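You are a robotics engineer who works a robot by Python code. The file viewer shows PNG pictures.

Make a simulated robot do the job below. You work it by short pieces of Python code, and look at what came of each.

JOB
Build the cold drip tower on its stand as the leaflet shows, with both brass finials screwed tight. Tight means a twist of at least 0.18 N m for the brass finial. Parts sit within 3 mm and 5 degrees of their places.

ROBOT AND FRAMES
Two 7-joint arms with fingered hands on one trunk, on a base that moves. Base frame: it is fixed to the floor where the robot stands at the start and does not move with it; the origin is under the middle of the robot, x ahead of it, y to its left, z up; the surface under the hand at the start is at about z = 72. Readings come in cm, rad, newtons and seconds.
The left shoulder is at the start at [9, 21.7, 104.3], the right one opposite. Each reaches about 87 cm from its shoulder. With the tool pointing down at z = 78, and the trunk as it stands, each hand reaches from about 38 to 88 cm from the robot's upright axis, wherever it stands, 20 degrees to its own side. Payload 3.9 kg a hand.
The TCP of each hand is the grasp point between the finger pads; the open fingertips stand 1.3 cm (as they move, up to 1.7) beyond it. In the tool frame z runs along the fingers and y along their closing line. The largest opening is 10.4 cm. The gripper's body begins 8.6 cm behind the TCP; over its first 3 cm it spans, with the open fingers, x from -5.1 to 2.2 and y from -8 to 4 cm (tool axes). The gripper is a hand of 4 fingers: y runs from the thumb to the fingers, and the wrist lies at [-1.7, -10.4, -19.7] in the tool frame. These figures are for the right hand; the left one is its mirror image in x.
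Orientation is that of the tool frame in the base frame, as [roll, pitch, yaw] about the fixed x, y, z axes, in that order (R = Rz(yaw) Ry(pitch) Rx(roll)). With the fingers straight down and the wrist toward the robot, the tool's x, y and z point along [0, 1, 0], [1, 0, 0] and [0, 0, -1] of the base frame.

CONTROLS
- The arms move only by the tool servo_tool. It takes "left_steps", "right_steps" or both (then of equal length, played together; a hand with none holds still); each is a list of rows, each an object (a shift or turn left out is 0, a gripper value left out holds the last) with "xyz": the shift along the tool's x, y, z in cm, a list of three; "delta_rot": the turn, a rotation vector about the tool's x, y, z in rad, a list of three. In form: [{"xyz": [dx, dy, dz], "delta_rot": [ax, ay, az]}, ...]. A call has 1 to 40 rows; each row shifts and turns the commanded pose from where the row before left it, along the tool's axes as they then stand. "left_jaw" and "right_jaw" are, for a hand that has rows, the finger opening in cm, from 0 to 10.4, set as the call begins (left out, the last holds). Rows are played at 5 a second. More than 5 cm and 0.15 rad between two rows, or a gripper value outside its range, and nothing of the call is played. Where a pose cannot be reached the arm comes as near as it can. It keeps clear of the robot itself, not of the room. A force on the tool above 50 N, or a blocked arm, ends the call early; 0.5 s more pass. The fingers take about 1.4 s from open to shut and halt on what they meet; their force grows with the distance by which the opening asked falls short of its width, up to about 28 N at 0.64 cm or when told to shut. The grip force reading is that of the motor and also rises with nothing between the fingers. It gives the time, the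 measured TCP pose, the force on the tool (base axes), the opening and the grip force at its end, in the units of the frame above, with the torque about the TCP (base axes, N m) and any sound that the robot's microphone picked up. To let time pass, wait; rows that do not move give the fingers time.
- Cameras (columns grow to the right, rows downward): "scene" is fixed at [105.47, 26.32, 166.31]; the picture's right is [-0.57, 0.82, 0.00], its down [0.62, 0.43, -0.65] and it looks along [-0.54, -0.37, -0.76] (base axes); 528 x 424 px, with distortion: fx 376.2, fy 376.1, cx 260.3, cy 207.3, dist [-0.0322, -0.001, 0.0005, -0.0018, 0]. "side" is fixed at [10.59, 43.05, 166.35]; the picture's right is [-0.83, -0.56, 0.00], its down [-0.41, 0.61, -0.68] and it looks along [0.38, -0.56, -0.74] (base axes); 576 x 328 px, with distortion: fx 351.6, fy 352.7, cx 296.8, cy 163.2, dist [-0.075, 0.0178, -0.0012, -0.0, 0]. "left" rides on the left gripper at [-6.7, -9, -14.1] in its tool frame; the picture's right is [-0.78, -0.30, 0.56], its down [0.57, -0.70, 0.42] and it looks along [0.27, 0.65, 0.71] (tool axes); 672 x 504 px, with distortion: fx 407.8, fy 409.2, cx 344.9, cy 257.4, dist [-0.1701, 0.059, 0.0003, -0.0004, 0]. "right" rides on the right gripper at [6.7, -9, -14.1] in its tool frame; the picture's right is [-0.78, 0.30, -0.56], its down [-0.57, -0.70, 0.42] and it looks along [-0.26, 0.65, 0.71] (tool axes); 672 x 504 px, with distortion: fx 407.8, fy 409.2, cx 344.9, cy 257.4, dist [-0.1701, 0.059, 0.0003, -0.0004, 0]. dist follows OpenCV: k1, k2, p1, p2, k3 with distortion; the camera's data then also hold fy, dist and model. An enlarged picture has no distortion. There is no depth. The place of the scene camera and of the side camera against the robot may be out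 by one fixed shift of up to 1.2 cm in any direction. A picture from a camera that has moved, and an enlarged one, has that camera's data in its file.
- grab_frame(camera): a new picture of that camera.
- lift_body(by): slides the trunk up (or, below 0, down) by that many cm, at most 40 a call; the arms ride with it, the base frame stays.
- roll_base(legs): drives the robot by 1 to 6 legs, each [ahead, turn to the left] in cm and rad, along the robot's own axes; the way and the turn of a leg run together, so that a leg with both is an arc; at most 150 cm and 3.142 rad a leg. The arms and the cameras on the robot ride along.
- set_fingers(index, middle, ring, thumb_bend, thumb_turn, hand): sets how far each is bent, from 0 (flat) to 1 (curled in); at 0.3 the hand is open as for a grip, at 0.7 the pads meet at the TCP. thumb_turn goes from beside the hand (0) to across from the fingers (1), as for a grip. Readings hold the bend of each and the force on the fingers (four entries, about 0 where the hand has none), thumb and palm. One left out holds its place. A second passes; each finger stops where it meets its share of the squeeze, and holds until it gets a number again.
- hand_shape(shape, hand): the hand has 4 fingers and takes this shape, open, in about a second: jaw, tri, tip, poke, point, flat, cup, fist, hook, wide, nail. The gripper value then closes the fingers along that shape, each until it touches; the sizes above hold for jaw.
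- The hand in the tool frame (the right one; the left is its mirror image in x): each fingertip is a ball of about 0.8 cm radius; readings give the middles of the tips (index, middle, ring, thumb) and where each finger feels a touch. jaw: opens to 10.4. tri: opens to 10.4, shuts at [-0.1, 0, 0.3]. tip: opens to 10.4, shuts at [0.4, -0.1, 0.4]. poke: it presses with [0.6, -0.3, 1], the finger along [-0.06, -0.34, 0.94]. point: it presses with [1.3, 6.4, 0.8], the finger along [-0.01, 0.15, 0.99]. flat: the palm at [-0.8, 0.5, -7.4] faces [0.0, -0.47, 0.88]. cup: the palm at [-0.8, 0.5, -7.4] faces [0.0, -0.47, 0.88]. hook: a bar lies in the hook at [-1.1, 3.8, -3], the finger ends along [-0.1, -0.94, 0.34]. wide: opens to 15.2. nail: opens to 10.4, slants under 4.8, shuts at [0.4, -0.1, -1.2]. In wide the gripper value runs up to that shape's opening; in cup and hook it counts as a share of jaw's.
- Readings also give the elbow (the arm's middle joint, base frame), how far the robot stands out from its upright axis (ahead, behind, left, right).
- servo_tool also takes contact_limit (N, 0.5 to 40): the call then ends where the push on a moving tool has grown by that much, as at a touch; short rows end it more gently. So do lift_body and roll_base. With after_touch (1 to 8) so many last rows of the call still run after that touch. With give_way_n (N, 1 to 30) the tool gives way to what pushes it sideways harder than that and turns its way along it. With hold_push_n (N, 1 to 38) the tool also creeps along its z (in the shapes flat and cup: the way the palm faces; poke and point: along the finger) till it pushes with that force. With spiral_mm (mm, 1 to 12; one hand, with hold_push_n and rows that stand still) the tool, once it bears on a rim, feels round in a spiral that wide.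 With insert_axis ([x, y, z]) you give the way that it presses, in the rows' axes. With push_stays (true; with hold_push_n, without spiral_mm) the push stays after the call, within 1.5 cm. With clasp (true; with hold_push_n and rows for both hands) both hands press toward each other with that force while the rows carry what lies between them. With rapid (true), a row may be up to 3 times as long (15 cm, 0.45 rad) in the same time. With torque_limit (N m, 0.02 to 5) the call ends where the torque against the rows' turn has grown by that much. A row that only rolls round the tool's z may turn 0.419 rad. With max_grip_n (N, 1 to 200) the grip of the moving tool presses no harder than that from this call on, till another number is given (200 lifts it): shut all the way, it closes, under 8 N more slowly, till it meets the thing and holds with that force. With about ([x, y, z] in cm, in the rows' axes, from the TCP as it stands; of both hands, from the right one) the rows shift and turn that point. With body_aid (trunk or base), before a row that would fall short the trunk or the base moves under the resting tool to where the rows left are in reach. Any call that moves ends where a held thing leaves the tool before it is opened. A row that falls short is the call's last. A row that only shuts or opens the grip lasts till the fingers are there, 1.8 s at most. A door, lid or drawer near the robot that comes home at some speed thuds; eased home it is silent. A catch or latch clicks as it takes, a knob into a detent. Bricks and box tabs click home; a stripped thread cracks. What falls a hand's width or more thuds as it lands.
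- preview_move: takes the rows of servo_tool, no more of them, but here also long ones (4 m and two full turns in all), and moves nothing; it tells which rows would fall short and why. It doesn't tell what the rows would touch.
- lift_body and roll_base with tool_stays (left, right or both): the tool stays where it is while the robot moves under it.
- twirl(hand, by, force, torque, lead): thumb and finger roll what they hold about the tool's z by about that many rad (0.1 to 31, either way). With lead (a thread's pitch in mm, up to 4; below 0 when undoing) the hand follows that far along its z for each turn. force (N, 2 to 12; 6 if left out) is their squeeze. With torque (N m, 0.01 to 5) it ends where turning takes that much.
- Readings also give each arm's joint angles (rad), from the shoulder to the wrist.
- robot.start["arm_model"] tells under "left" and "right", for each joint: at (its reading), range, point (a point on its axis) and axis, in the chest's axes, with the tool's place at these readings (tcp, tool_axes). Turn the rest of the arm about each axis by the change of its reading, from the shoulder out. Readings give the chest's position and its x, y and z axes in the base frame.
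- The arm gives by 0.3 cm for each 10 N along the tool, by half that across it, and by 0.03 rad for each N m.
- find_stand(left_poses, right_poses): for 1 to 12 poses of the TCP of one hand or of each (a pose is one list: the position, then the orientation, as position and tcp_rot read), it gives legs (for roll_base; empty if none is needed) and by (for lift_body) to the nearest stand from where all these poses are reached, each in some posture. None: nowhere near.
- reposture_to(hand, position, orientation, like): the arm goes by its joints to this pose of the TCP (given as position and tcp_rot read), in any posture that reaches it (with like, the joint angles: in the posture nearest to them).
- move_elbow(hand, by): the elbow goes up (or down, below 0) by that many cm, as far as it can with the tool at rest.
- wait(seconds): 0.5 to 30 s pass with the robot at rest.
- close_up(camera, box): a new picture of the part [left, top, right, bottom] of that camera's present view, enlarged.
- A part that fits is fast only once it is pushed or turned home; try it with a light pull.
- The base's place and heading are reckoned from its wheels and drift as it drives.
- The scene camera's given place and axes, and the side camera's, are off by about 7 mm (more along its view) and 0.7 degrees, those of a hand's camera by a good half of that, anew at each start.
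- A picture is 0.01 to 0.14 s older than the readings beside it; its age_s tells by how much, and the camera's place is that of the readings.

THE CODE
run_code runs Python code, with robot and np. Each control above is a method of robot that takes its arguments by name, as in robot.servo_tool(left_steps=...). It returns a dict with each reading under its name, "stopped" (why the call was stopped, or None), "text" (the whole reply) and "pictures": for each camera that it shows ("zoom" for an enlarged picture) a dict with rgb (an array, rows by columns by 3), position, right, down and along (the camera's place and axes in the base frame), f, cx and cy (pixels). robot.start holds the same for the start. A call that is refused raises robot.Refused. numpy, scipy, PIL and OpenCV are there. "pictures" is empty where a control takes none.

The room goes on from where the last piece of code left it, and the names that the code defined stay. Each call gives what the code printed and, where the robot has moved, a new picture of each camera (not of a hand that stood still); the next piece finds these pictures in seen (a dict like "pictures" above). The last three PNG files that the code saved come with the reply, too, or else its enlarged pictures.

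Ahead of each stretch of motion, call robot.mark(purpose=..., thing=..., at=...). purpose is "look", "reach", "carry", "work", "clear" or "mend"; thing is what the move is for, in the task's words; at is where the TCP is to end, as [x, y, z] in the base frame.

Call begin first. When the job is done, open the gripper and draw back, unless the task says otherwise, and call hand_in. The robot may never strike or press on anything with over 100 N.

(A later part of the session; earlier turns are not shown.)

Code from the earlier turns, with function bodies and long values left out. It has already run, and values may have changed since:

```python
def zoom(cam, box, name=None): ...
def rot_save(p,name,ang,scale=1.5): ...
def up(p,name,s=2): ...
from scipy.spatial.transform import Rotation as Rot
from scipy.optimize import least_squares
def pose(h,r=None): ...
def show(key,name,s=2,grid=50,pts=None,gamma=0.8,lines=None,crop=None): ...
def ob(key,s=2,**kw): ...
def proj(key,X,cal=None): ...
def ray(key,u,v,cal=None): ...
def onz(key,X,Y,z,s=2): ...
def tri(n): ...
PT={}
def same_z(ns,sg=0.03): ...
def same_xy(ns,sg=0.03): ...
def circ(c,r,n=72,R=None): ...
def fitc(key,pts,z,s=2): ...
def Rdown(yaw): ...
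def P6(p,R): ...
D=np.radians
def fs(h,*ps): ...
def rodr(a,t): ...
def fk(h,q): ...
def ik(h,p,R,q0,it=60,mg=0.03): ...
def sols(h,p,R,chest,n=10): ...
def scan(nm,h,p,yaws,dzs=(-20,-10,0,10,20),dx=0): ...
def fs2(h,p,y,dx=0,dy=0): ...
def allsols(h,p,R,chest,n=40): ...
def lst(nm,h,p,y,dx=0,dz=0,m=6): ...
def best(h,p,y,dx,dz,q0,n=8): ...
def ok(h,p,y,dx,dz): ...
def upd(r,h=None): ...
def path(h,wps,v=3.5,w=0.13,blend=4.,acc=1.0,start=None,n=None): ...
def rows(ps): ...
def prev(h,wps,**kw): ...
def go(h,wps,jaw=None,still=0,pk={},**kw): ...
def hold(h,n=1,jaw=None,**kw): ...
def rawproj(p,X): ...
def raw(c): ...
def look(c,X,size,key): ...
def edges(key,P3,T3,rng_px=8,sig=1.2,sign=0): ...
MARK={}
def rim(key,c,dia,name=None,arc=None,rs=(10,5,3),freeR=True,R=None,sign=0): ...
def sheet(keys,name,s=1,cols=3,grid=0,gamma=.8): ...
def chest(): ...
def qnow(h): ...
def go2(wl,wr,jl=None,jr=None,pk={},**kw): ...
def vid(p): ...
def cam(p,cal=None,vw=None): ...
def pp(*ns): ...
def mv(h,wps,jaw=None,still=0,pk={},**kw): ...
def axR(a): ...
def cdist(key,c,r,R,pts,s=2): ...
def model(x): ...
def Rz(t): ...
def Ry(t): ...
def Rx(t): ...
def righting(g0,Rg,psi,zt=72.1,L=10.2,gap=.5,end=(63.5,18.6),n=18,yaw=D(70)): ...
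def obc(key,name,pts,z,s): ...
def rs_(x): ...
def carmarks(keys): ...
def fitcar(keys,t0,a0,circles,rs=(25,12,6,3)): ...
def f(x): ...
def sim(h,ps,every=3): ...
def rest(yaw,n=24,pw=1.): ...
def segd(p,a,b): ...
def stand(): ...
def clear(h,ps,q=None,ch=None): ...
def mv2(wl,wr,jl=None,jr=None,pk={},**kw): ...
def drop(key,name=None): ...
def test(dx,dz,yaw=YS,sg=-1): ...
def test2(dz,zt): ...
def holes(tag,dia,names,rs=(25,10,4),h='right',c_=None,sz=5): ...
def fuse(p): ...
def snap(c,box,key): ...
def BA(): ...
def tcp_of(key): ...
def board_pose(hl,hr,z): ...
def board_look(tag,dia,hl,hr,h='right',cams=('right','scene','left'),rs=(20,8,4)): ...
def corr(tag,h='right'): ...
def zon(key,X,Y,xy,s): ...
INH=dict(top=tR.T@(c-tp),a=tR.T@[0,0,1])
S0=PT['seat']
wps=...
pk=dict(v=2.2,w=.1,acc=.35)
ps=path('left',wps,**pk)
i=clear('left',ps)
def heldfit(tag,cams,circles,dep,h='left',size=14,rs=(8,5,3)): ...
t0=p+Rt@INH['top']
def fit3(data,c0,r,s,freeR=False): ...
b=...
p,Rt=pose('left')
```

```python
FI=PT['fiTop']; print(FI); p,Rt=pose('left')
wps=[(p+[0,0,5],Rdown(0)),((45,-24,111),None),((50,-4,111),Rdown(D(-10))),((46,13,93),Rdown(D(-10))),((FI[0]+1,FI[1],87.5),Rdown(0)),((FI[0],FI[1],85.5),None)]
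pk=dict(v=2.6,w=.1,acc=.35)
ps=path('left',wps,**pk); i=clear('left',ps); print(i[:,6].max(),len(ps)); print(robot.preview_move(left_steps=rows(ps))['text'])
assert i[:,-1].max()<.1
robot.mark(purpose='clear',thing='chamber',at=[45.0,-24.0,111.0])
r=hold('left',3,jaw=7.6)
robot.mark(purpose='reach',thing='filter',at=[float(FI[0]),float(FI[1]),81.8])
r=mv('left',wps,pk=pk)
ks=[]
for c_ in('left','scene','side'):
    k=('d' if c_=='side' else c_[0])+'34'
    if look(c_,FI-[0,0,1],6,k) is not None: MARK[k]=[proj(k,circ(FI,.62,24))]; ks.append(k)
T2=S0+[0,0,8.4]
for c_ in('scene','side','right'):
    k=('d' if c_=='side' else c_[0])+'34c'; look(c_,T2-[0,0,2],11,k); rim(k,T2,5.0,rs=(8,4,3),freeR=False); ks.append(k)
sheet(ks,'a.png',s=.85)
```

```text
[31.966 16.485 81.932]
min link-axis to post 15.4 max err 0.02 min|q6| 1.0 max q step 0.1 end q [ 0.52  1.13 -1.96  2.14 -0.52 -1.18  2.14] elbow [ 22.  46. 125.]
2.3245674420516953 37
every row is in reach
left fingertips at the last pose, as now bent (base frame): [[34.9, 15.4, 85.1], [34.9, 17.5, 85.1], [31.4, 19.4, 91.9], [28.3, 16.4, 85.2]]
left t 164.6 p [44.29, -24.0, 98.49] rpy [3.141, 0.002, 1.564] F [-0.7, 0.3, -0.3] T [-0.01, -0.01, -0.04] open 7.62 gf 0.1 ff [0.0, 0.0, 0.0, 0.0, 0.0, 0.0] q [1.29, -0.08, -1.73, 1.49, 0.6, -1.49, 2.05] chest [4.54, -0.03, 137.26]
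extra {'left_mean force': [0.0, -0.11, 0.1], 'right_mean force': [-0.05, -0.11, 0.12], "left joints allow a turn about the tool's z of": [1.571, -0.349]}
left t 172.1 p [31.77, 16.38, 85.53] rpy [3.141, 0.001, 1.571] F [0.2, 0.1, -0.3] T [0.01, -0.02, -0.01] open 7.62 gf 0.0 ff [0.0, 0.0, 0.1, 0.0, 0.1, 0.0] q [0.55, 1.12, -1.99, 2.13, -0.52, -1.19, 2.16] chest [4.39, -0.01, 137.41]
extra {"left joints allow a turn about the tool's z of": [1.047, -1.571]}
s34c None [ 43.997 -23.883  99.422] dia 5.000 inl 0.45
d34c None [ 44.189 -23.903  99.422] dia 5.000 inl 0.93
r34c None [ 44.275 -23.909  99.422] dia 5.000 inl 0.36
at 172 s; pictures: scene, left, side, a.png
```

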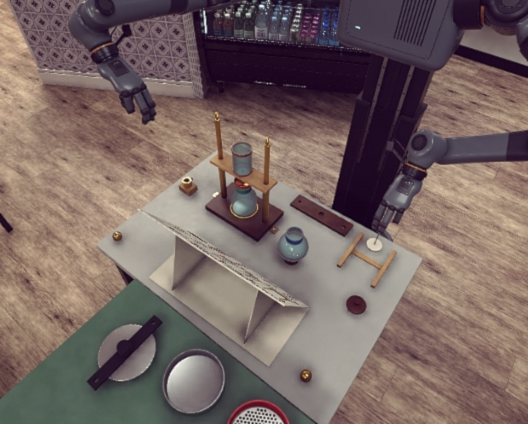

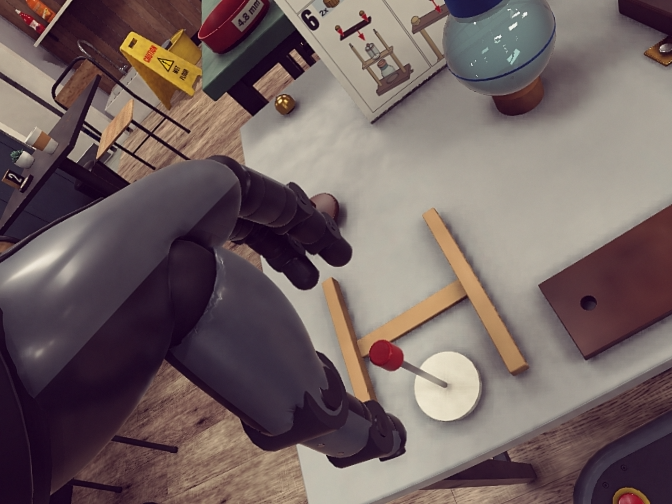

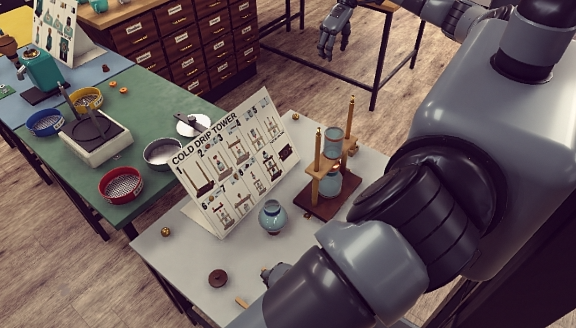

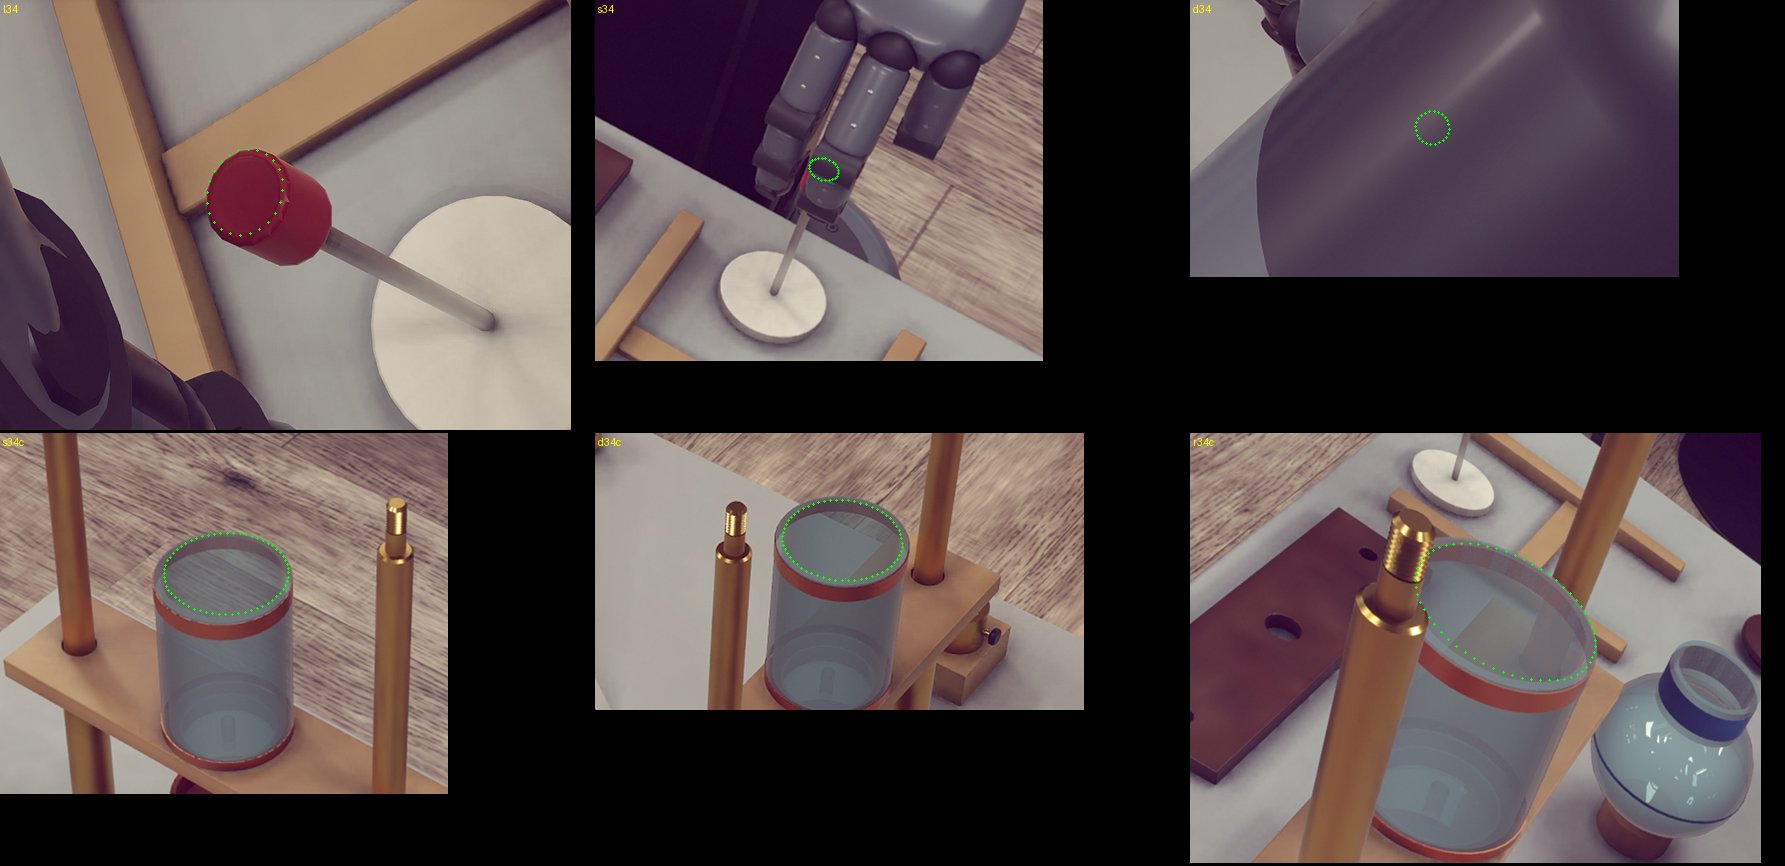

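```python
ob('l34',s=.85,fiTop=(246.5,195)); look('left',PT['tbL'],4,'l34_tbL'); rim('l34_tbL',PT['tbL'],.95,'tbL',rs=(25,8,4))
look('left',np.r_[FI[:2],72.7],7,'l34_d'); rim('l34_d',np.r_[FI[:2],72.7],4.75,rs=(15,8,4))
BA(); FI=PT['fiTop']; pp('fiTop','tbL','tbC','tbR')
tp,tR=tcp_of('l34'); p,Rt=pose('left'); print(tp-p)
tg=FI+[-.08,-.1,-.25]-(tp-p)
r=mv('left',[(tg,Rdown(0))],jaw=3.6,pk=dict(v=.45,acc=.3),contact_limit=2.0)
assert not r['stopped']
r=hold('left',6,jaw=0,max_grip_n=8); print(r['left_fingertips'])
look('left',FI-[0,0,4],12,'l35'); look('scene',FI-[0,0,4],14,'s35'); rim('l35',np.r_[FI[:2],72.7],4.75,rs=(15,8,4)); sheet(['l35','s35'],'a.png',s=1.1)
```

```text
l34_tbL tbL [31.416  5.813 73.069] dia 0.985 inl 0.84
l34_d None [31.928 16.52  72.7  ] dia 4.756 inl 0.97
rms 0.68 [('l0_car', 'lidTop', [3.7, -0.0]), ('l0_car', 'lfBL', [-2.9, 1.1]), ('d_lf', 'lfTR', [-3.2, 0.4])]
left [ 0.145  0.153 -0.256] [-0.102 -0.043  0.081]
right [ 0.111 -0.074 -0.073] [-0.285  0.121  0.23 ]
fiTop [31.956 16.473 81.948]
tbL [31.498  5.807 73.06 ]
tbC [30.94  -2.617 73.198]
tbR [ 30.445 -11.121  73.042]
[ 0.049  0.06  -0.017]
left t 174.4 p [31.82, 16.28, 81.56] rpy [3.141, -0.001, 1.571] F [-0.2, 0.1, 0.2] T [-0.01, -0.01, 0.01] open 3.58 gf 0.1 ff [0.1, 0.0, 0.1, 0.0, 0.0, 0.0] q [0.52, 1.03, -1.99, 1.99, -0.53, -1.15, 2.22] chest [4.51, 0.03, 137.27]
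extra {"left joints allow a turn about the tool's z of": [1.047, -1.745]}
left t 177.0 p [31.85, 16.23, 81.55] rpy [3.141, 0.001, 1.571] F [-0.5, -0.7, -0.7] T [-0.01, 0.01, -0.01] open 0.3 gf 8.3 ff [4.2, 3.7, 0.0, 0.0, 7.2, 0.0] q [0.52, 1.03, -1.99, 1.99, -0.53, -1.15, 2.22] chest [4.5, 0.02, 137.27]
extra {'left_mean force': [0.11, 0.02, 0.3], 'left_touch': [[-0.26, 0.43, 0.52], [0.68, 0.53, 0.32], None, [0.25, -0.69, 0.31]], 'right_mean force': [-0.23, 0.12, -0.12], "left joints allow a turn about the tool's z of": [1.047, -1.745]}
[[-0.65, 0.7, 0.55], [1.12, 0.99, 0.38], [2.97, -0.69, -6.35], [0.02, -1.36, 0.28]]
l35 None [31.836 16.452 72.7  ] dia 4.735 inl 0.99
at 177 s; pictures: scene, left, side, a.png
```

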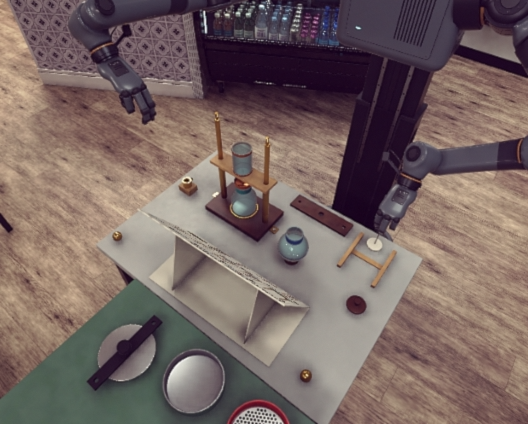

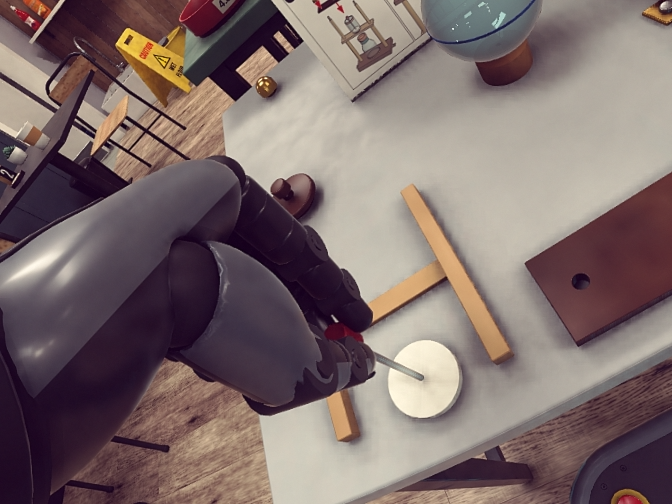

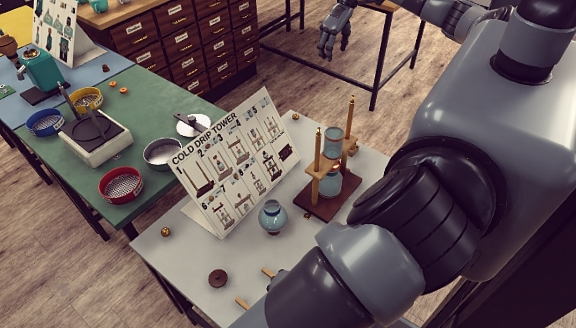

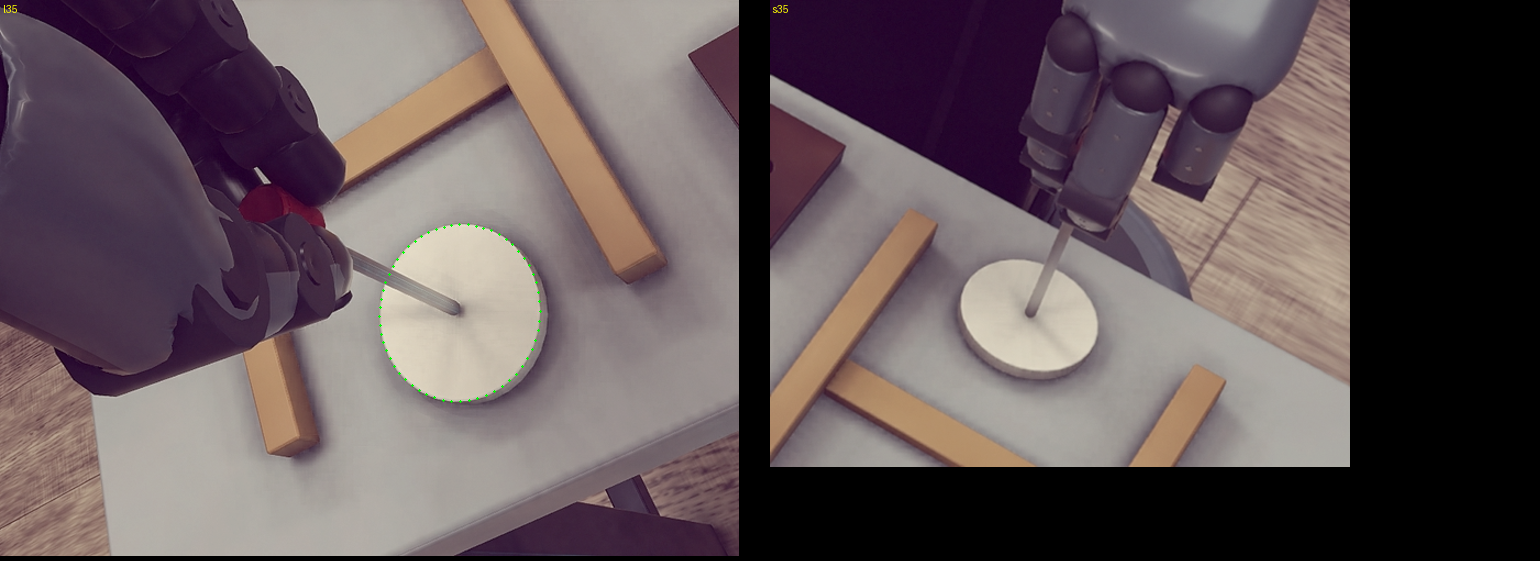

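```python
p,Rt=pose('left'); T2=np.array([44.19,-23.93,99.42])
robot.mark(purpose='carry',thing='filter',at=[44.2,-23.9,101.0])
wps=[(p+[0,0,5],Rdown(0)),((46,13,96),Rdown(D(-8))),((52,-4,113.5),Rdown(D(-8))),((52,-21,114),Rdown(0)),((T2[0],T2[1]-.1,113.5),None),((T2[0],T2[1]-.1,110.0),None)]
pk=dict(v=2.3,w=.1,acc=.3)
ps=path('left',wps,**pk); i=clear('left',ps); print(i[:,6].max(),len(ps),min(np.linalg.norm(a[0][:2]-PT['studL'][:2]) for a in ps)); assert i[:,-1].max()<.1
r=mv('left',wps,pk=pk)
p,Rt=pose('left'); d0=p+[0,.15,-8.85]; ks=[]; PT['d36']=d0; PT['chTop2']=T2
for c_ in('left','scene','right'):
    k=c_[0]+'36'; look(c_,d0-[0,0,1.5],9,k); rim(k,d0,4.75,'d36',rs=(25,10,4,3),freeR=False,sign=-1); ks.append(k)
    rim(k,T2-[0,0,1.0],5.65,None,rs=(6,3),freeR=False)
sheet(ks,'a.png',s=.85)
```

```text
min link-axis to post 22.4 max err 0.01 min|q6| 1.06 max q step 0.08 end q [ 1.49  0.02 -1.54  1.71  0.8  -1.65  2.03] elbow [ 40.  12. 134.]
2.3525766863917186 42 7.485255107825047
Traceback (most recent call last):
  File "code80", line 7, in <module>
    r=mv('left',wps,pk=pk)
  File "code27", line 6, in mv
    rw=rows(path(h,wps,**pk)); t=robot.preview_move(**{h+'_steps':rw})['text']
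                                 ~~~~~~~~~~~~~~~~~~^^^^^^^^^^^^^^^^^^^
Refused: the rows must be a list of 1 to 40 entries
at 177 s; pictures: none, as the robot has not moved
```

```python
pk=dict(v=2.5,w=.1,acc=.3)
r=mv('left',wps,pk=pk)
p,Rt=pose('left'); d0=p+[0,.15,-8.85]; ks=[]; PT['d36']=d0; PT['chTop2']=T2
for c_ in('left','scene','right'):
    k=c_[0]+'36'; look(c_,d0-[0,0,1.5],9,k); rim(k,d0,4.75,'d36',rs=(25,10,4,3),freeR=False,sign=-1); ks.append(k)
    rim(k,T2-[0,0,1.0],5.65,None,rs=(6,3),freeR=False)
sheet(ks,'a.png',s=.85)
```

```text
left t 185.1 p [44.56, -24.05, 109.94] rpy [-3.134, -0.004, 1.569] F [0.5, -0.3, 0.3] T [0.04, 0.02, -0.02] open 0.27 gf 7.9 ff [4.9, 5.4, 0.0, 0.0, 7.0, 0.0] q [1.5, 0.02, -1.53, 1.7, 0.81, -1.64, 2.02] chest [4.46, -0.02, 137.2]
extra {'left_touch': [[-0.26, 0.4, 0.42], [0.8, 0.65, 0.41], None, [0.24, -0.73, 0.25]], "left joints allow a turn about the tool's z of": [2.967, -0.524]}
l36 d36 [ 44.27  -24.092 101.09 ] dia 4.750 inl 0.11
l36 None [ 44.175 -24.005  98.42 ] dia 5.650 inl 0.44
s36 d36 [ 43.924 -23.801 101.09 ] dia 4.750 inl 0.14
s36 None [ 44.176 -23.96   98.42 ] dia 5.650 inl 0.65
r36 d36 [ 44.379 -24.482 101.09 ] dia 4.750 inl 0.10
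r36 None [ 44.107 -24.034  98.42 ] dia 5.650 inl 0.40
at 185 s; pictures: scene, left, side, a.png
```

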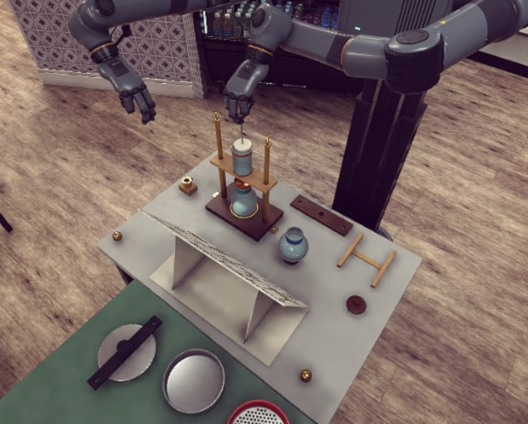

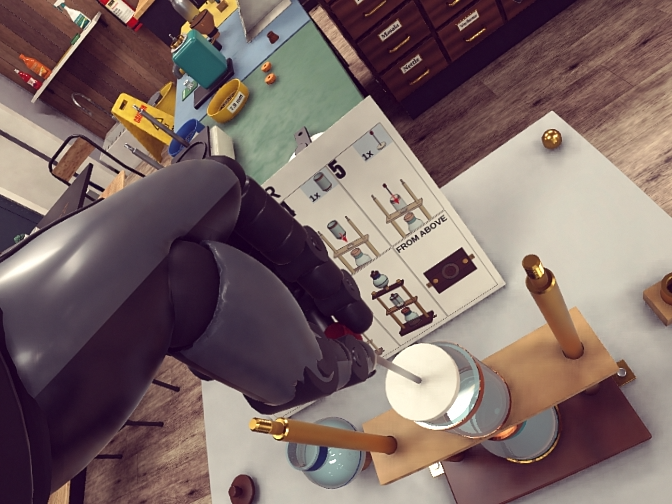

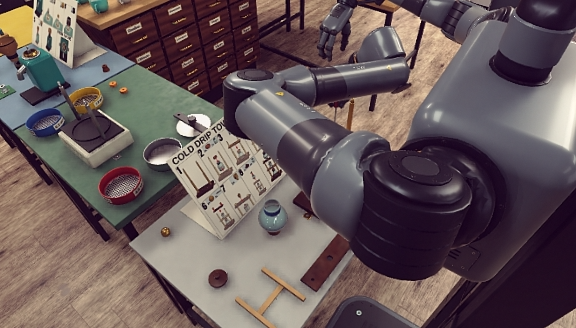

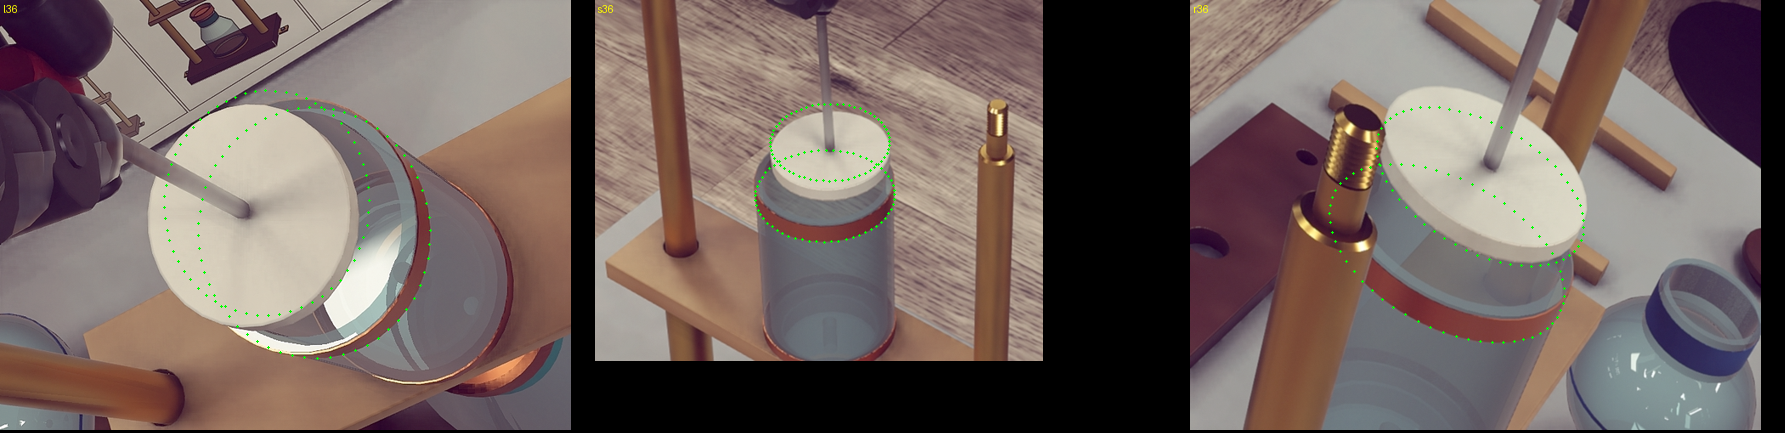

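```python
ob('l36',s=.85,d36=(245,213)); ob('s36',s=.85,d36=(830-595,149)); ob('r36',s=.85,d36=(1491-1190,166)); d1=tri('d36'); print(d1)
for k in ks:
    MARK[k]=[]; rim(k,d1,4.72,'d36',rs=(5,3),freeR=False); rim(k,T2-[0,0,1.0],5.65,'band2',rs=(6,3),freeR=False)
print('disc',tri('d36'),'band',tri('band2'),'off',tri('d36')-tri('band2')); OFF=tri('d36')-tri('band2')
drop('l36');drop('s36');drop('r36'); sheet(ks,'a.png',s=.7)
```

```text
[ 44.208 -23.595 101.023]
l36 d36 [ 44.26  -23.58  101.023] dia 4.720 inl 0.75
l36 band2 [ 44.175 -24.005  98.42 ] dia 5.650 inl 0.44
s36 d36 [ 44.296 -23.524 101.023] dia 4.720 inl 0.68
s36 band2 [ 44.176 -23.96   98.42 ] dia 5.650 inl 0.65
r36 d36 [ 44.198 -23.643 101.023] dia 4.720 inl 0.62
r36 band2 [ 44.107 -24.034  98.42 ] dia 5.650 inl 0.40
disc [ 44.233 -23.574 100.979] band [ 44.141 -23.997  98.396] off [0.092 0.424 2.583]
at 185 s; pictures: a.png
```

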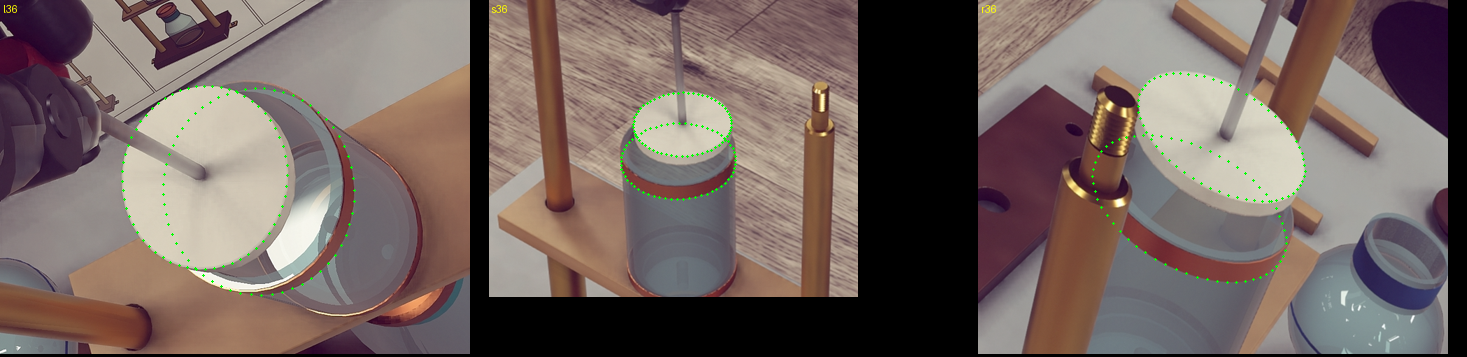

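```python
tp,tR=tcp_of('l36'); p,Rt=pose('left'); dc=np.array([44.233,-23.574,100.979]); kn=tp+tR@[.22,-.1,.3]; u=(kn-dc)/np.linalg.norm(kn-dc); print(tp,u)
Q=Rot.from_rotvec(np.cross(u,[0,0,1])).as_matrix()
p1=p+(dc-[OFF[0],OFF[1],0]+Q@(tp-dc)-tp); R1=Q@Rt
r=go('left',[(p1-[0,0,.3],R1),(p1-[0,0,9.6],R1)],pk=dict(v=.35,w=.015,acc=.25,blend=.15),contact_limit=1.8)
print('travel',p[2]-pose('left')[0][2])
for c_ in('left','scene','right'): look(c_,S0+[0,0,5],14,c_[0]+'37')
sheet(['l37','s37','r37'],'a.png',s=.85)
```

```text
[ 44.49  -24.048 109.893] [ 0.018 -0.029  0.999]
left t 191.5 p [44.25, -24.14, 101.08] rpy [3.128, 0.024, 1.575] F [0.0, -1.2, 1.0] T [0.0, 0.0, 0.02] open 0.47 gf 7.9 ff [4.7, 7.2, 0.0, 0.1, 8.2, 0.0] q [1.39, -0.05, -1.72, 1.58, 0.67, -1.5, 2.12] chest [4.36, -0.07, 136.97]
STOPPED: stopped in row 30 (left hand): the force on the tool changed by as much as was asked; the commanded pose now lies on the row's line, as far along as the tool got
extra {'left_touch': [[-0.27, 0.38, 0.44], [0.75, 0.65, 0.35], None, [0.21, -0.65, 0.33]], "left joints allow a turn about the tool's z of": [1.745, -0.524], 'stopped in row 30 (left hand)': "the force on the tool changed by as much as was asked; the commanded pose now lies on the row's line, as far along as the tool got"}
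travel 8.86
at 192 s; pictures: scene, left, side, a.png
```

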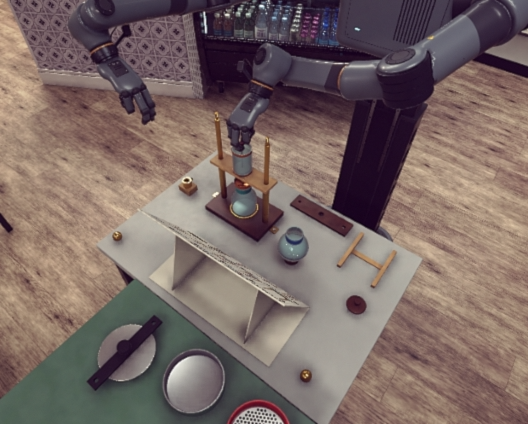

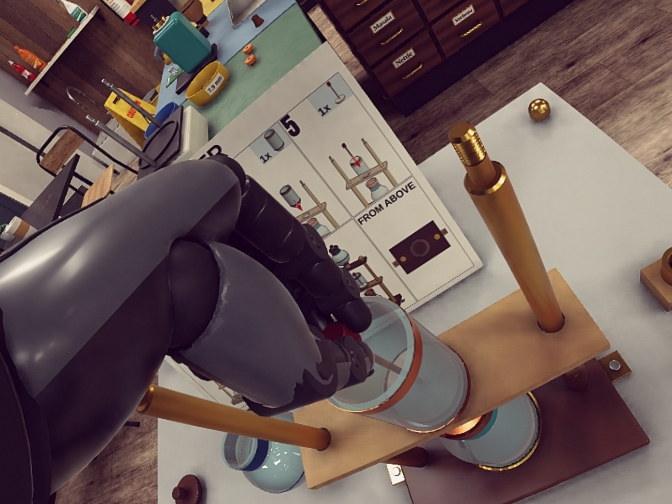

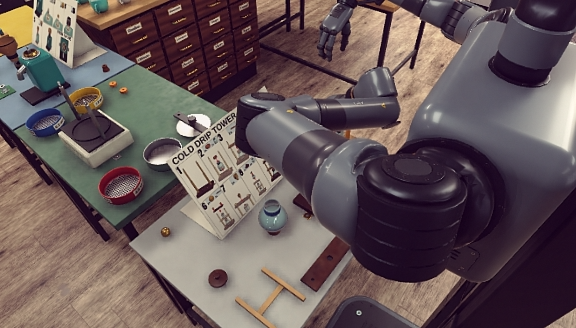

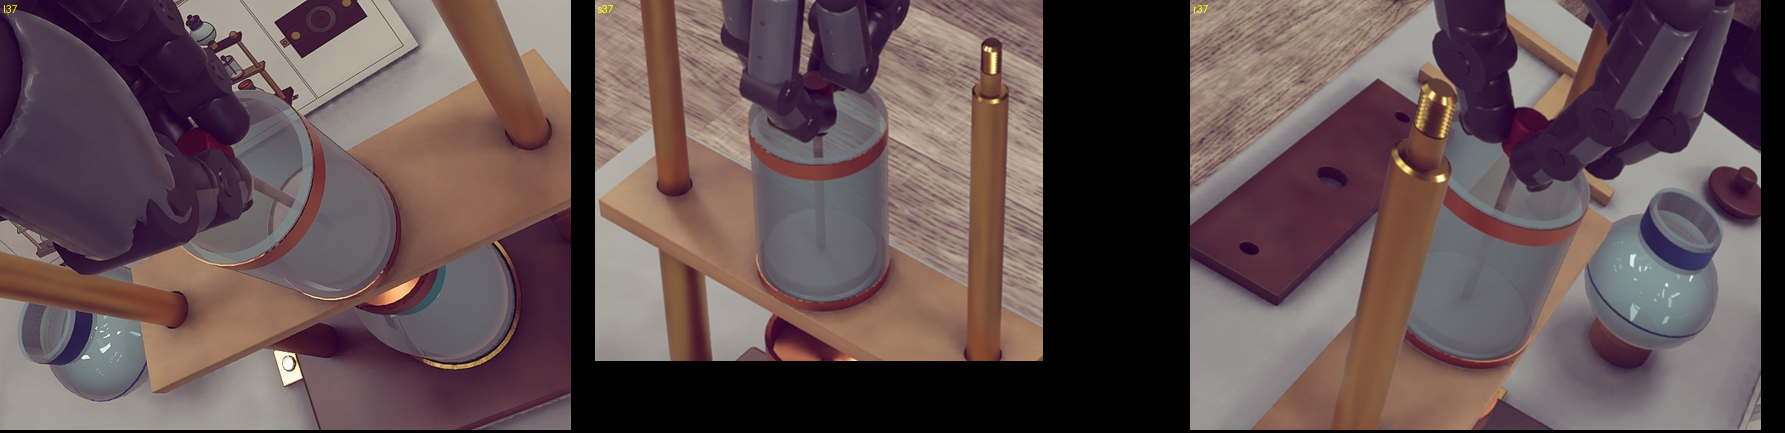

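```python
print('table edge',onz('d_board',1003,0,72.0),onz('d_board',541,652,72.0))
d=PT['tbL']-PT['tbR']; ytb=np.arctan2(d[1],d[0])-np.pi/2; TB=(PT['tbL']+PT['tbR'])/2; print(TB,np.degrees(ytb))
Rtb=Rdown(ytb)@Rx(-.008); p,Rt=pose('left')
wps=[(p+[0,0,4],Rdown(0)),((45,-24,111),None),((50,-4,111),Rdown(D(-8))),((43,-2.5,91),Rtb),((TB[0],TB[1],81),None),((TB[0],TB[1],77),None)]
pk=dict(v=2.6,w=.1,acc=.35)
ps=path('left',wps+[((TB[0],TB[1],73),None)],**pk); i=clear('left',ps); print(i[:,6].max(),len(ps)); t=robot.preview_move(left_steps=rows(ps))['text']; print(t)
assert i[:,-1].max()<.1 and t.startswith('every')
robot.mark(purpose='clear',thing='filter',at=[45.0,-24.0,111.0])
r=hold('left',3,jaw=3.0)
r=mv('left',wps[:1],pk=dict(v=1.2,acc=.4))
robot.mark(purpose='reach',thing='top board',at=[float(TB[0]),float(TB[1]),73.3])
r=mv('left',wps[1:],jaw=6.8,pk=pk)
for n,dia in[('tbR',.95),('tbC',1.75),('tbL',.95)]:
    look('left',PT[n],4,'l38_'+n); rim('l38_'+n,PT[n],dia,rs=(25,8,4))
look('scene',S0+[0,0,6],15,'s38'); look('right',S0+[0,0,6],15,'r38'); look('side',S0+[0,0,6],15,'d38')
sheet(['l38_tbR','l38_tbC','l38_tbL','s38','r38','d38'],'a.png',s=.75)
```

```text
table edge [ 25.129 -25.81   72.   ] [26.674  7.481 72.   ]
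[30.971 -2.657 73.051] -3.557070594068125
min link-axis to post 16.8 max err 0.02 min|q6| 1.28 max q step 0.09 end q [ 0.69  0.25 -2.22  1.47 -0.13 -1.28  2.38] elbow [ 30.  25. 114.]
2.2611363602108163 38
every row is in reach
left fingertips at the last pose, as now bent (base frame): [[31.6, -3.4, 72.4], [32.1, -1.6, 72.4], [30.8, 0.4, 79.3], [29.9, -2.6, 72.6]]
left t 193.3 p [44.32, -24.15, 100.93] rpy [3.128, 0.024, 1.575] F [0.2, -0.2, 0.8] T [0.01, -0.03, -0.03] open 3.05 gf 0.1 ff [0.0, 0.1, 0.1, 0.1, 0.0, 0.1] q [1.39, -0.05, -1.72, 1.58, 0.67, -1.5, 2.12] chest [4.33, -0.05, 136.97]
extra {'left_mean force': [-0.02, -0.25, 0.33], 'right_mean force': [-0.07, 0.13, 0.0], "left joints allow a turn about the tool's z of": [1.745, -0.524]}
left t 195.2 p [44.3, -23.97, 105.06] rpy [-3.14, 0.003, 1.575] F [0.2, 0.0, 0.1] T [0.0, -0.01, 0.0] open 3.05 gf 0.1 ff [0.1, 0.0, 0.0, 0.1, 0.1, 0.1] q [1.43, -0.02, -1.62, 1.64, 0.73, -1.58, 2.06] chest [4.33, -0.05, 136.97]
extra {"left joints allow a turn about the tool's z of": [1.571, -0.524]}
left t 202.1 p [31.09, -2.62, 77.07] rpy [3.134, 0.001, 1.504] F [-0.5, 0.3, -0.1] T [0.02, 0.01, 0.0] open 6.66 gf 0.0 ff [0.1, 0.0, 0.0, 0.0, 0.1, 0.0] q [0.74, 0.31, -2.18, 1.64, -0.12, -1.37, 2.33] chest [4.33, -0.05, 136.99]
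extra {"left joints allow a turn about the tool's z of": [1.396, -1.571]}
l38_tbR None [ 30.439 -11.158  73.042] dia 0.976 inl 0.86
l38_tbC None [30.889 -2.754 73.198] dia 1.719 inl 0.56
l38_tbL None [32.214  5.315 73.06 ] dia 2.629 inl 0.12
at 202 s; pictures: scene, left, side, a.png
```

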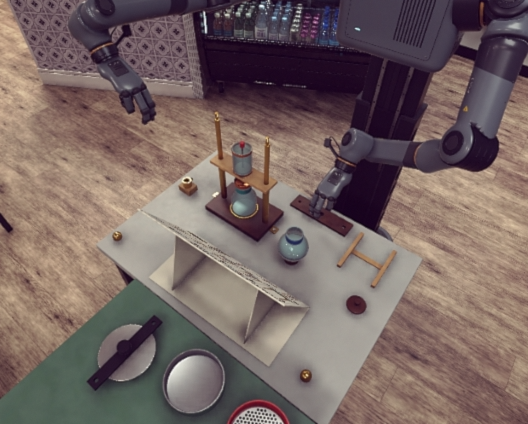

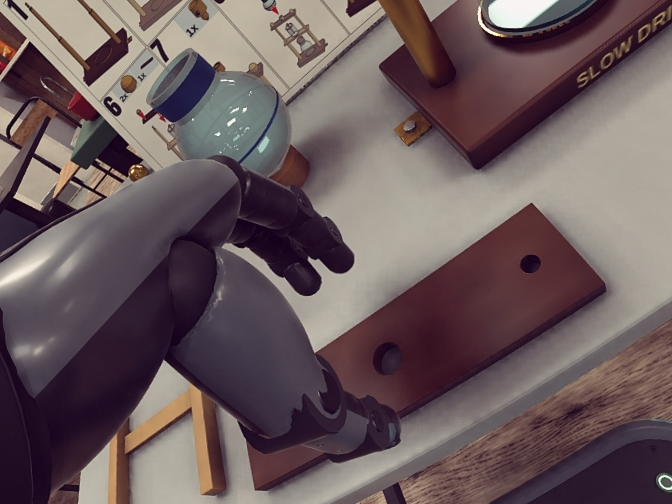

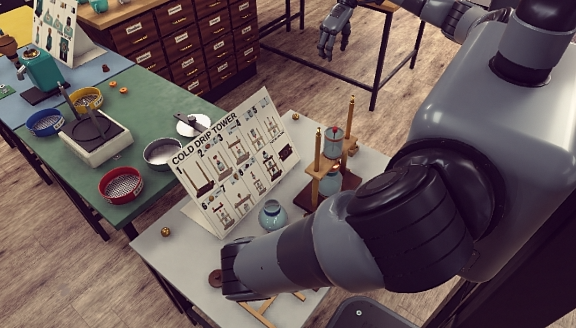

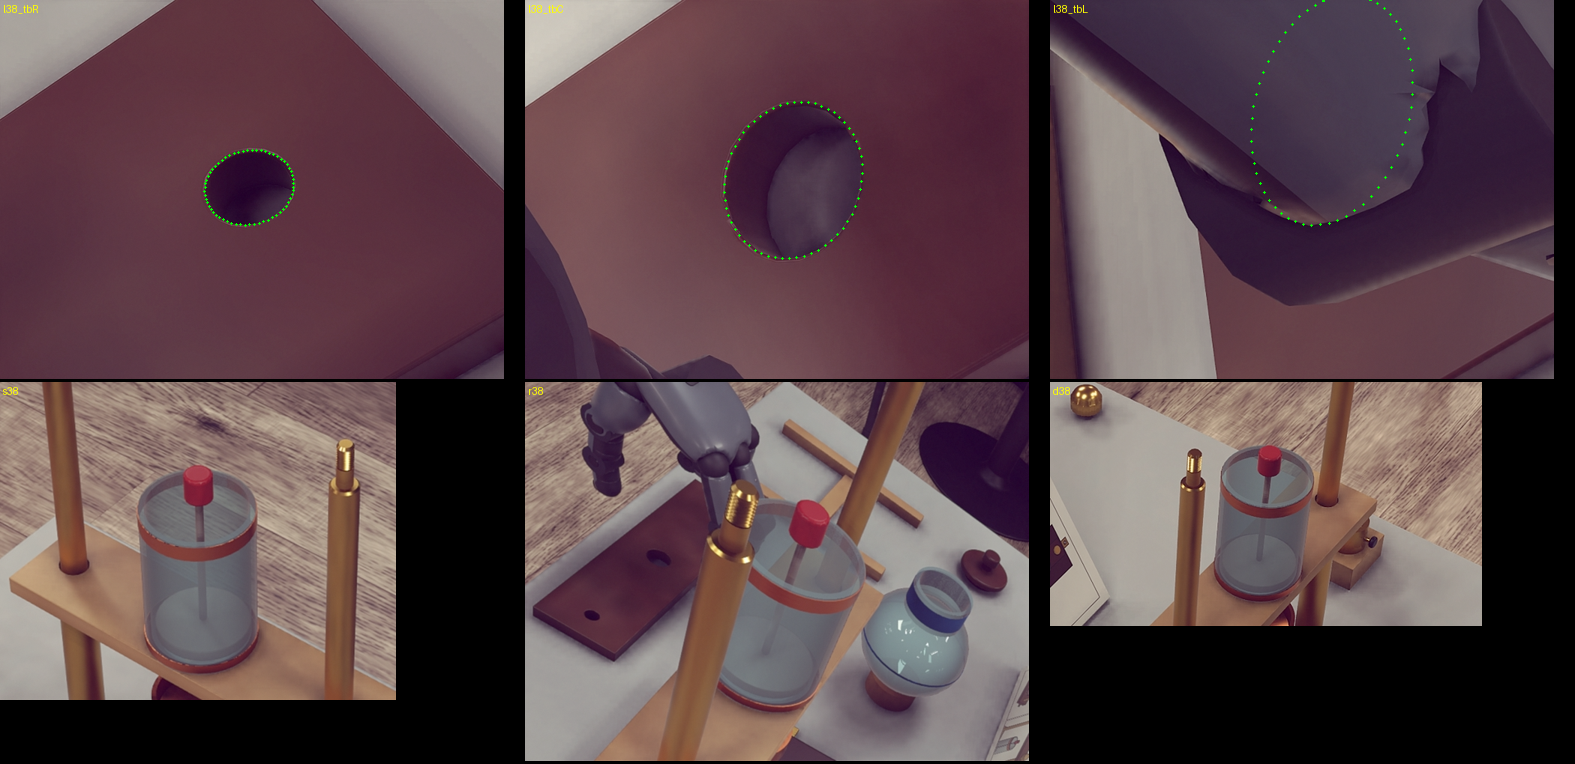

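```python
u=d/np.linalg.norm(d); G=TB-u*.7+Rtb[:,1]*.12
r=mv('left',[((G[0],G[1],75.5),Rtb),((G[0],G[1],72.8),Rtb)],jaw=6.3,pk=dict(v=.35,acc=.3,blend=1),contact_limit=2.5)
p,Rt=pose('left'); print(np.round(p+np.array(r['left_fingertips'])@Rt.T,2))
assert p[2]<73.6
r=hold('left',8,jaw=0,max_grip_n=18,hold_push_n=5)
p,Rt=pose('left'); print(np.round(p+np.array(r['left_fingertips'])@Rt.T,2),r['left_fingertips'])
HOL={}
for n,dia in[('tbR',.95),('tbL',.95)]:
    k='l39_'+n; look('left',PT[n],4,k); c,_=rim(k,PT[n],dia,rs=(30,10,4)); tp,tR=tcp_of(k); HOL[n]=tR.T@(c-tp)
HOL['n']=tR.T@[0,0,1]; print(HOL,np.linalg.norm(HOL['tbR']-HOL['tbL']))
look('left',G,9,'l39'); sheet(['l39_tbR','l39_tbL','l39'],'a.png',s=.8)
```

```text
left t 205.4 p [31.12, -3.39, 73.19] rpy [3.132, 0.001, 1.504] F [0.3, 0.3, 0.4] T [-0.01, -0.01, 0.0] open 6.23 gf 0.2 ff [0.0, 0.5, 0.0, 0.1, 0.3, 0.0] q [0.68, 0.24, -2.2, 1.46, -0.13, -1.28, 2.36] chest [4.33, -0.05, 137.01]
STOPPED: stopped in row 14 (left hand): the force on the tool changed by as much as was asked; the commanded pose now lies on the row's line, as far along as the tool got
extra {'left_touch': [None, [1.15, 3.81, 1.24], None, None], "left joints allow a turn about the tool's z of": [1.396, -1.222], 'stopped in row 14 (left hand)': "the force on the tool changed by as much as was asked; the commanded pose now lies on the row's line, as far along as the tool got"}
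[[34.96 -4.61 72.85]
 [35.1  -2.56 72.83]
 [30.57 -0.35 78.59]
 [27.13 -3.12 72.88]]
left t 207.7 p [30.88, -3.48, 73.42] rpy [3.135, 0.003, 1.504] F [-0.9, -0.4, 5.1] T [-0.03, 0.14, 0.0] open 4.84 gf 17.8 ff [9.9, 8.7, 0.0, 0.1, 21.2, 0.0] q [0.68, 0.24, -2.19, 1.46, -0.13, -1.28, 2.35] chest [4.33, 0.04, 137.12]
extra {'left_mean force': [-0.78, -0.18, 4.85], 'left_touch': [[-0.96, 2.79, 0.62], [1.07, 2.75, 0.42], None, [-0.01, -3.07, 0.4]], 'right_mean force': [-0.04, 0.13, 0.04], "left joints allow a turn about the tool's z of": [1.396, -1.222]}
[[33.96 -4.69 73.05]
 [34.18 -2.61 73.06]
 [30.59 -0.43 79.82]
 [27.39 -3.08 73.05]] [[-1.0, 3.15, 0.39], [1.09, 3.23, 0.38], [3.0, -0.45, -6.41], [0.17, -3.51, 0.35]]
l39_tbR None [ 30.373 -11.159  73.042] dia 0.978 inl 0.84
l39_tbL None [31.426  5.838 73.06 ] dia 0.994 inl 0.83
{'tbR': array([-7.681, -0.092,  0.319]), 'tbL': array([ 9.348, -0.185,  0.257]), 'n': array([-0.002,  0.006, -1.   ])} 17.02976398831248
at 208 s; pictures: scene, left, side, a.png
```

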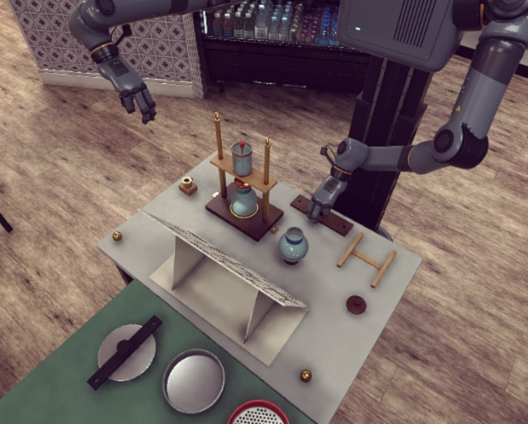

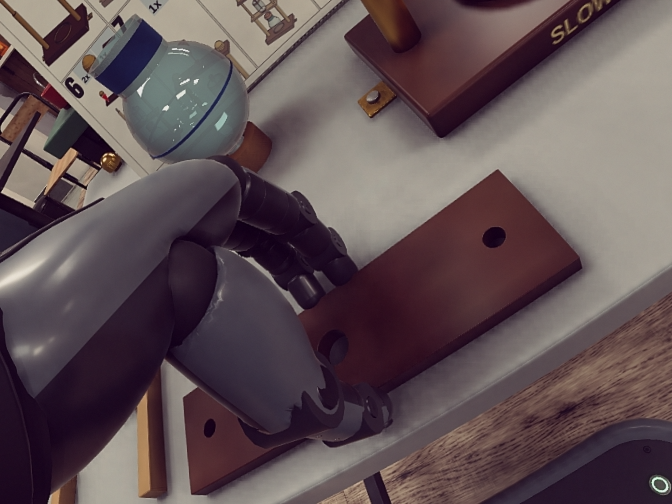

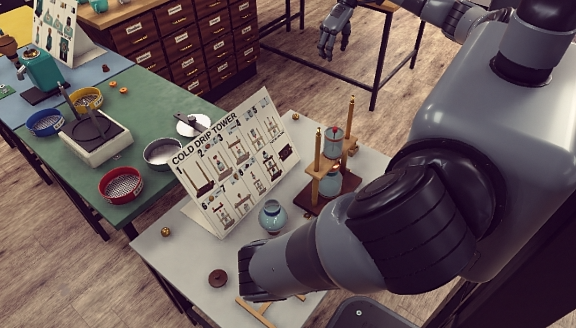

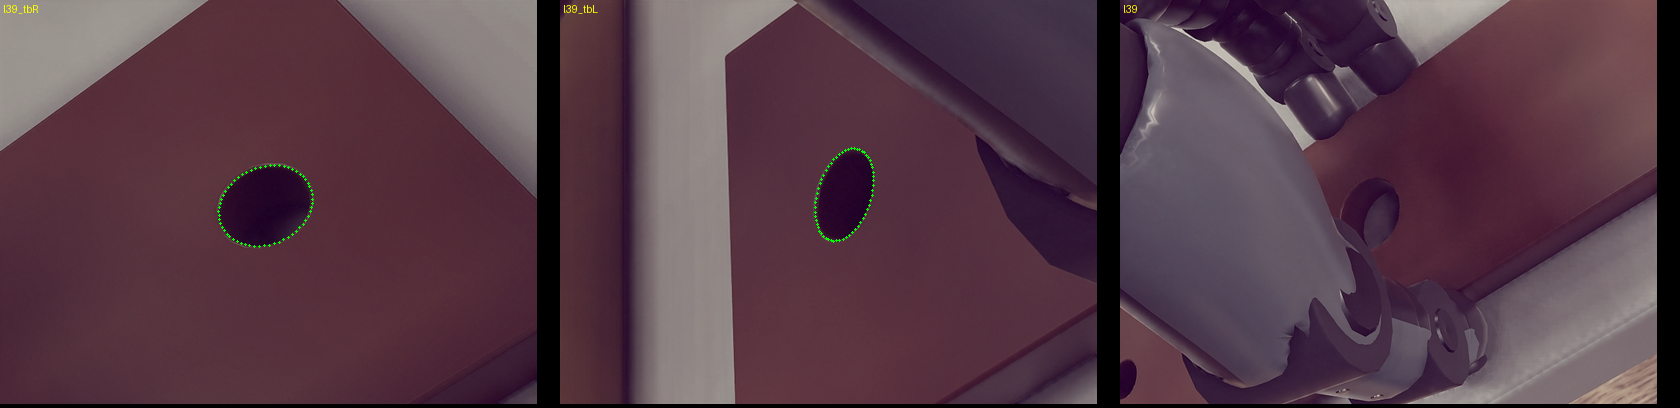

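```python
def inhand(tag,h,names,dia):
    out={}
    for n in names:
        p,Rt=pose(h); k=h[0]+tag+'_'+n; look(h,p+Rt@HOL[n],4,k); tp,tR=tcp_of(k); c,_=rim(k,tp+tR@HOL[n],dia,rs=(25,10,4),R=axR(tR@HOL['n'])); out[n]=tR.T@(c-tp)
    print(out); return out
tg,Rb=board_pose('tbL','tbR',110.0)
robot.mark(purpose='carry',thing='top board',at=[float(tg[0]),float(tg[1]),106.3])
p,Rt=pose('left')
r=mv('left',[(p+[0,0,3],None)],pk=dict(v=.8,acc=.3))
o=inhand('40','left',['tbR','tbL'],.97)
assert r['left_finger forces'][4]>10 and all(np.linalg.norm(o[n]-HOL[n])<.35 for n in o)
wps=[((33,-2,88),None),((49,3,104),Rb),((51,1,112),None),((tg[0]+2,tg[1]+3,112),None),(tg,None)]
pk=dict(v=2.2,w=.1,acc=.3)
ps=path('left',wps,**pk); i=clear('left',ps); print(i[:,6].max(),len(ps)); assert i[:,-1].max()<.1
print('lowest board end near posts',min([a[0][2]-1.3 for a in ps if a[0][1]-10.0<-13.5 and abs(a[0][0]-44.5)<5]))
r=mv('left',wps,pk=pk)
ks=board_look('41',.97,'tbL','tbR',h='left'); sheet(ks,'a.png',s=.8)
```

```text
left t 209.3 p [30.88, -3.55, 76.09] rpy [3.132, 0.0, 1.503] F [-0.2, 0.1, -0.4] T [-0.04, -0.01, 0.0] open 4.84 gf 17.7 ff [8.3, 9.2, 0.0, 0.0, 17.6, 0.1] q [0.7, 0.29, -2.16, 1.58, -0.13, -1.35, 2.31] chest [4.39, -0.02, 137.03]
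extra {'left_touch': [[-0.98, 2.73, 0.43], [1.11, 2.73, 0.44], None, [-0.01, -2.89, 0.26]], "left joints allow a turn about the tool's z of": [1.571, -1.571]}
l40_tbR None [ 30.365 -11.199  75.776] dia 0.980 inl 0.72
l40_tbL None [31.309  5.732 75.846] dia 0.987 inl 0.83
{'tbR': array([-7.685, -0.046,  0.319]), 'tbL': array([ 9.272, -0.22 ,  0.257])}
min link-axis to post 22.7 max err 0.02 min|q6| 1.36 max q step 0.08 end q [ 1.52  0.02 -1.54  1.7   0.8  -1.61  2.  ] elbow [ 40.  12. 134.]
2.3482967610338292 41
lowest board end near posts 108.9917247798498
left t 217.6 p [44.4, -24.53, 110.3] rpy [3.134, 0.001, 1.522] F [0.0, 0.4, -0.5] T [-0.02, -0.03, 0.01] open 4.82 gf 17.8 ff [8.2, 9.2, 0.1, 0.0, 17.3, 0.1] q [1.52, 0.03, -1.55, 1.71, 0.81, -1.6, 2.01] chest [4.39, -0.03, 137.07]
extra {'left_touch': [[-1.01, 2.7, 0.38], [1.13, 2.68, 0.43], None, [0.08, -2.9, 0.35]], "left joints allow a turn about the tool's z of": [2.793, -0.524]}
out of view r41L [[269.239 -49.637]]
r41R h41R [ 43.963 -32.18  109.989] dia 0.931 inl 0.89
s41L h41L [ 44.807 -15.122 110.032] dia 0.950 inl 1.00
s41R h41R [ 43.936 -32.239 109.988] dia 0.958 inl 1.00
l41L h41L [ 44.606 -15.326 110.031] dia 0.974 inl 0.91
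l41R h41R [ 43.988 -32.212 109.989] dia 0.973 inl 0.84
at 218 s; pictures: scene, left, side, a.png
```

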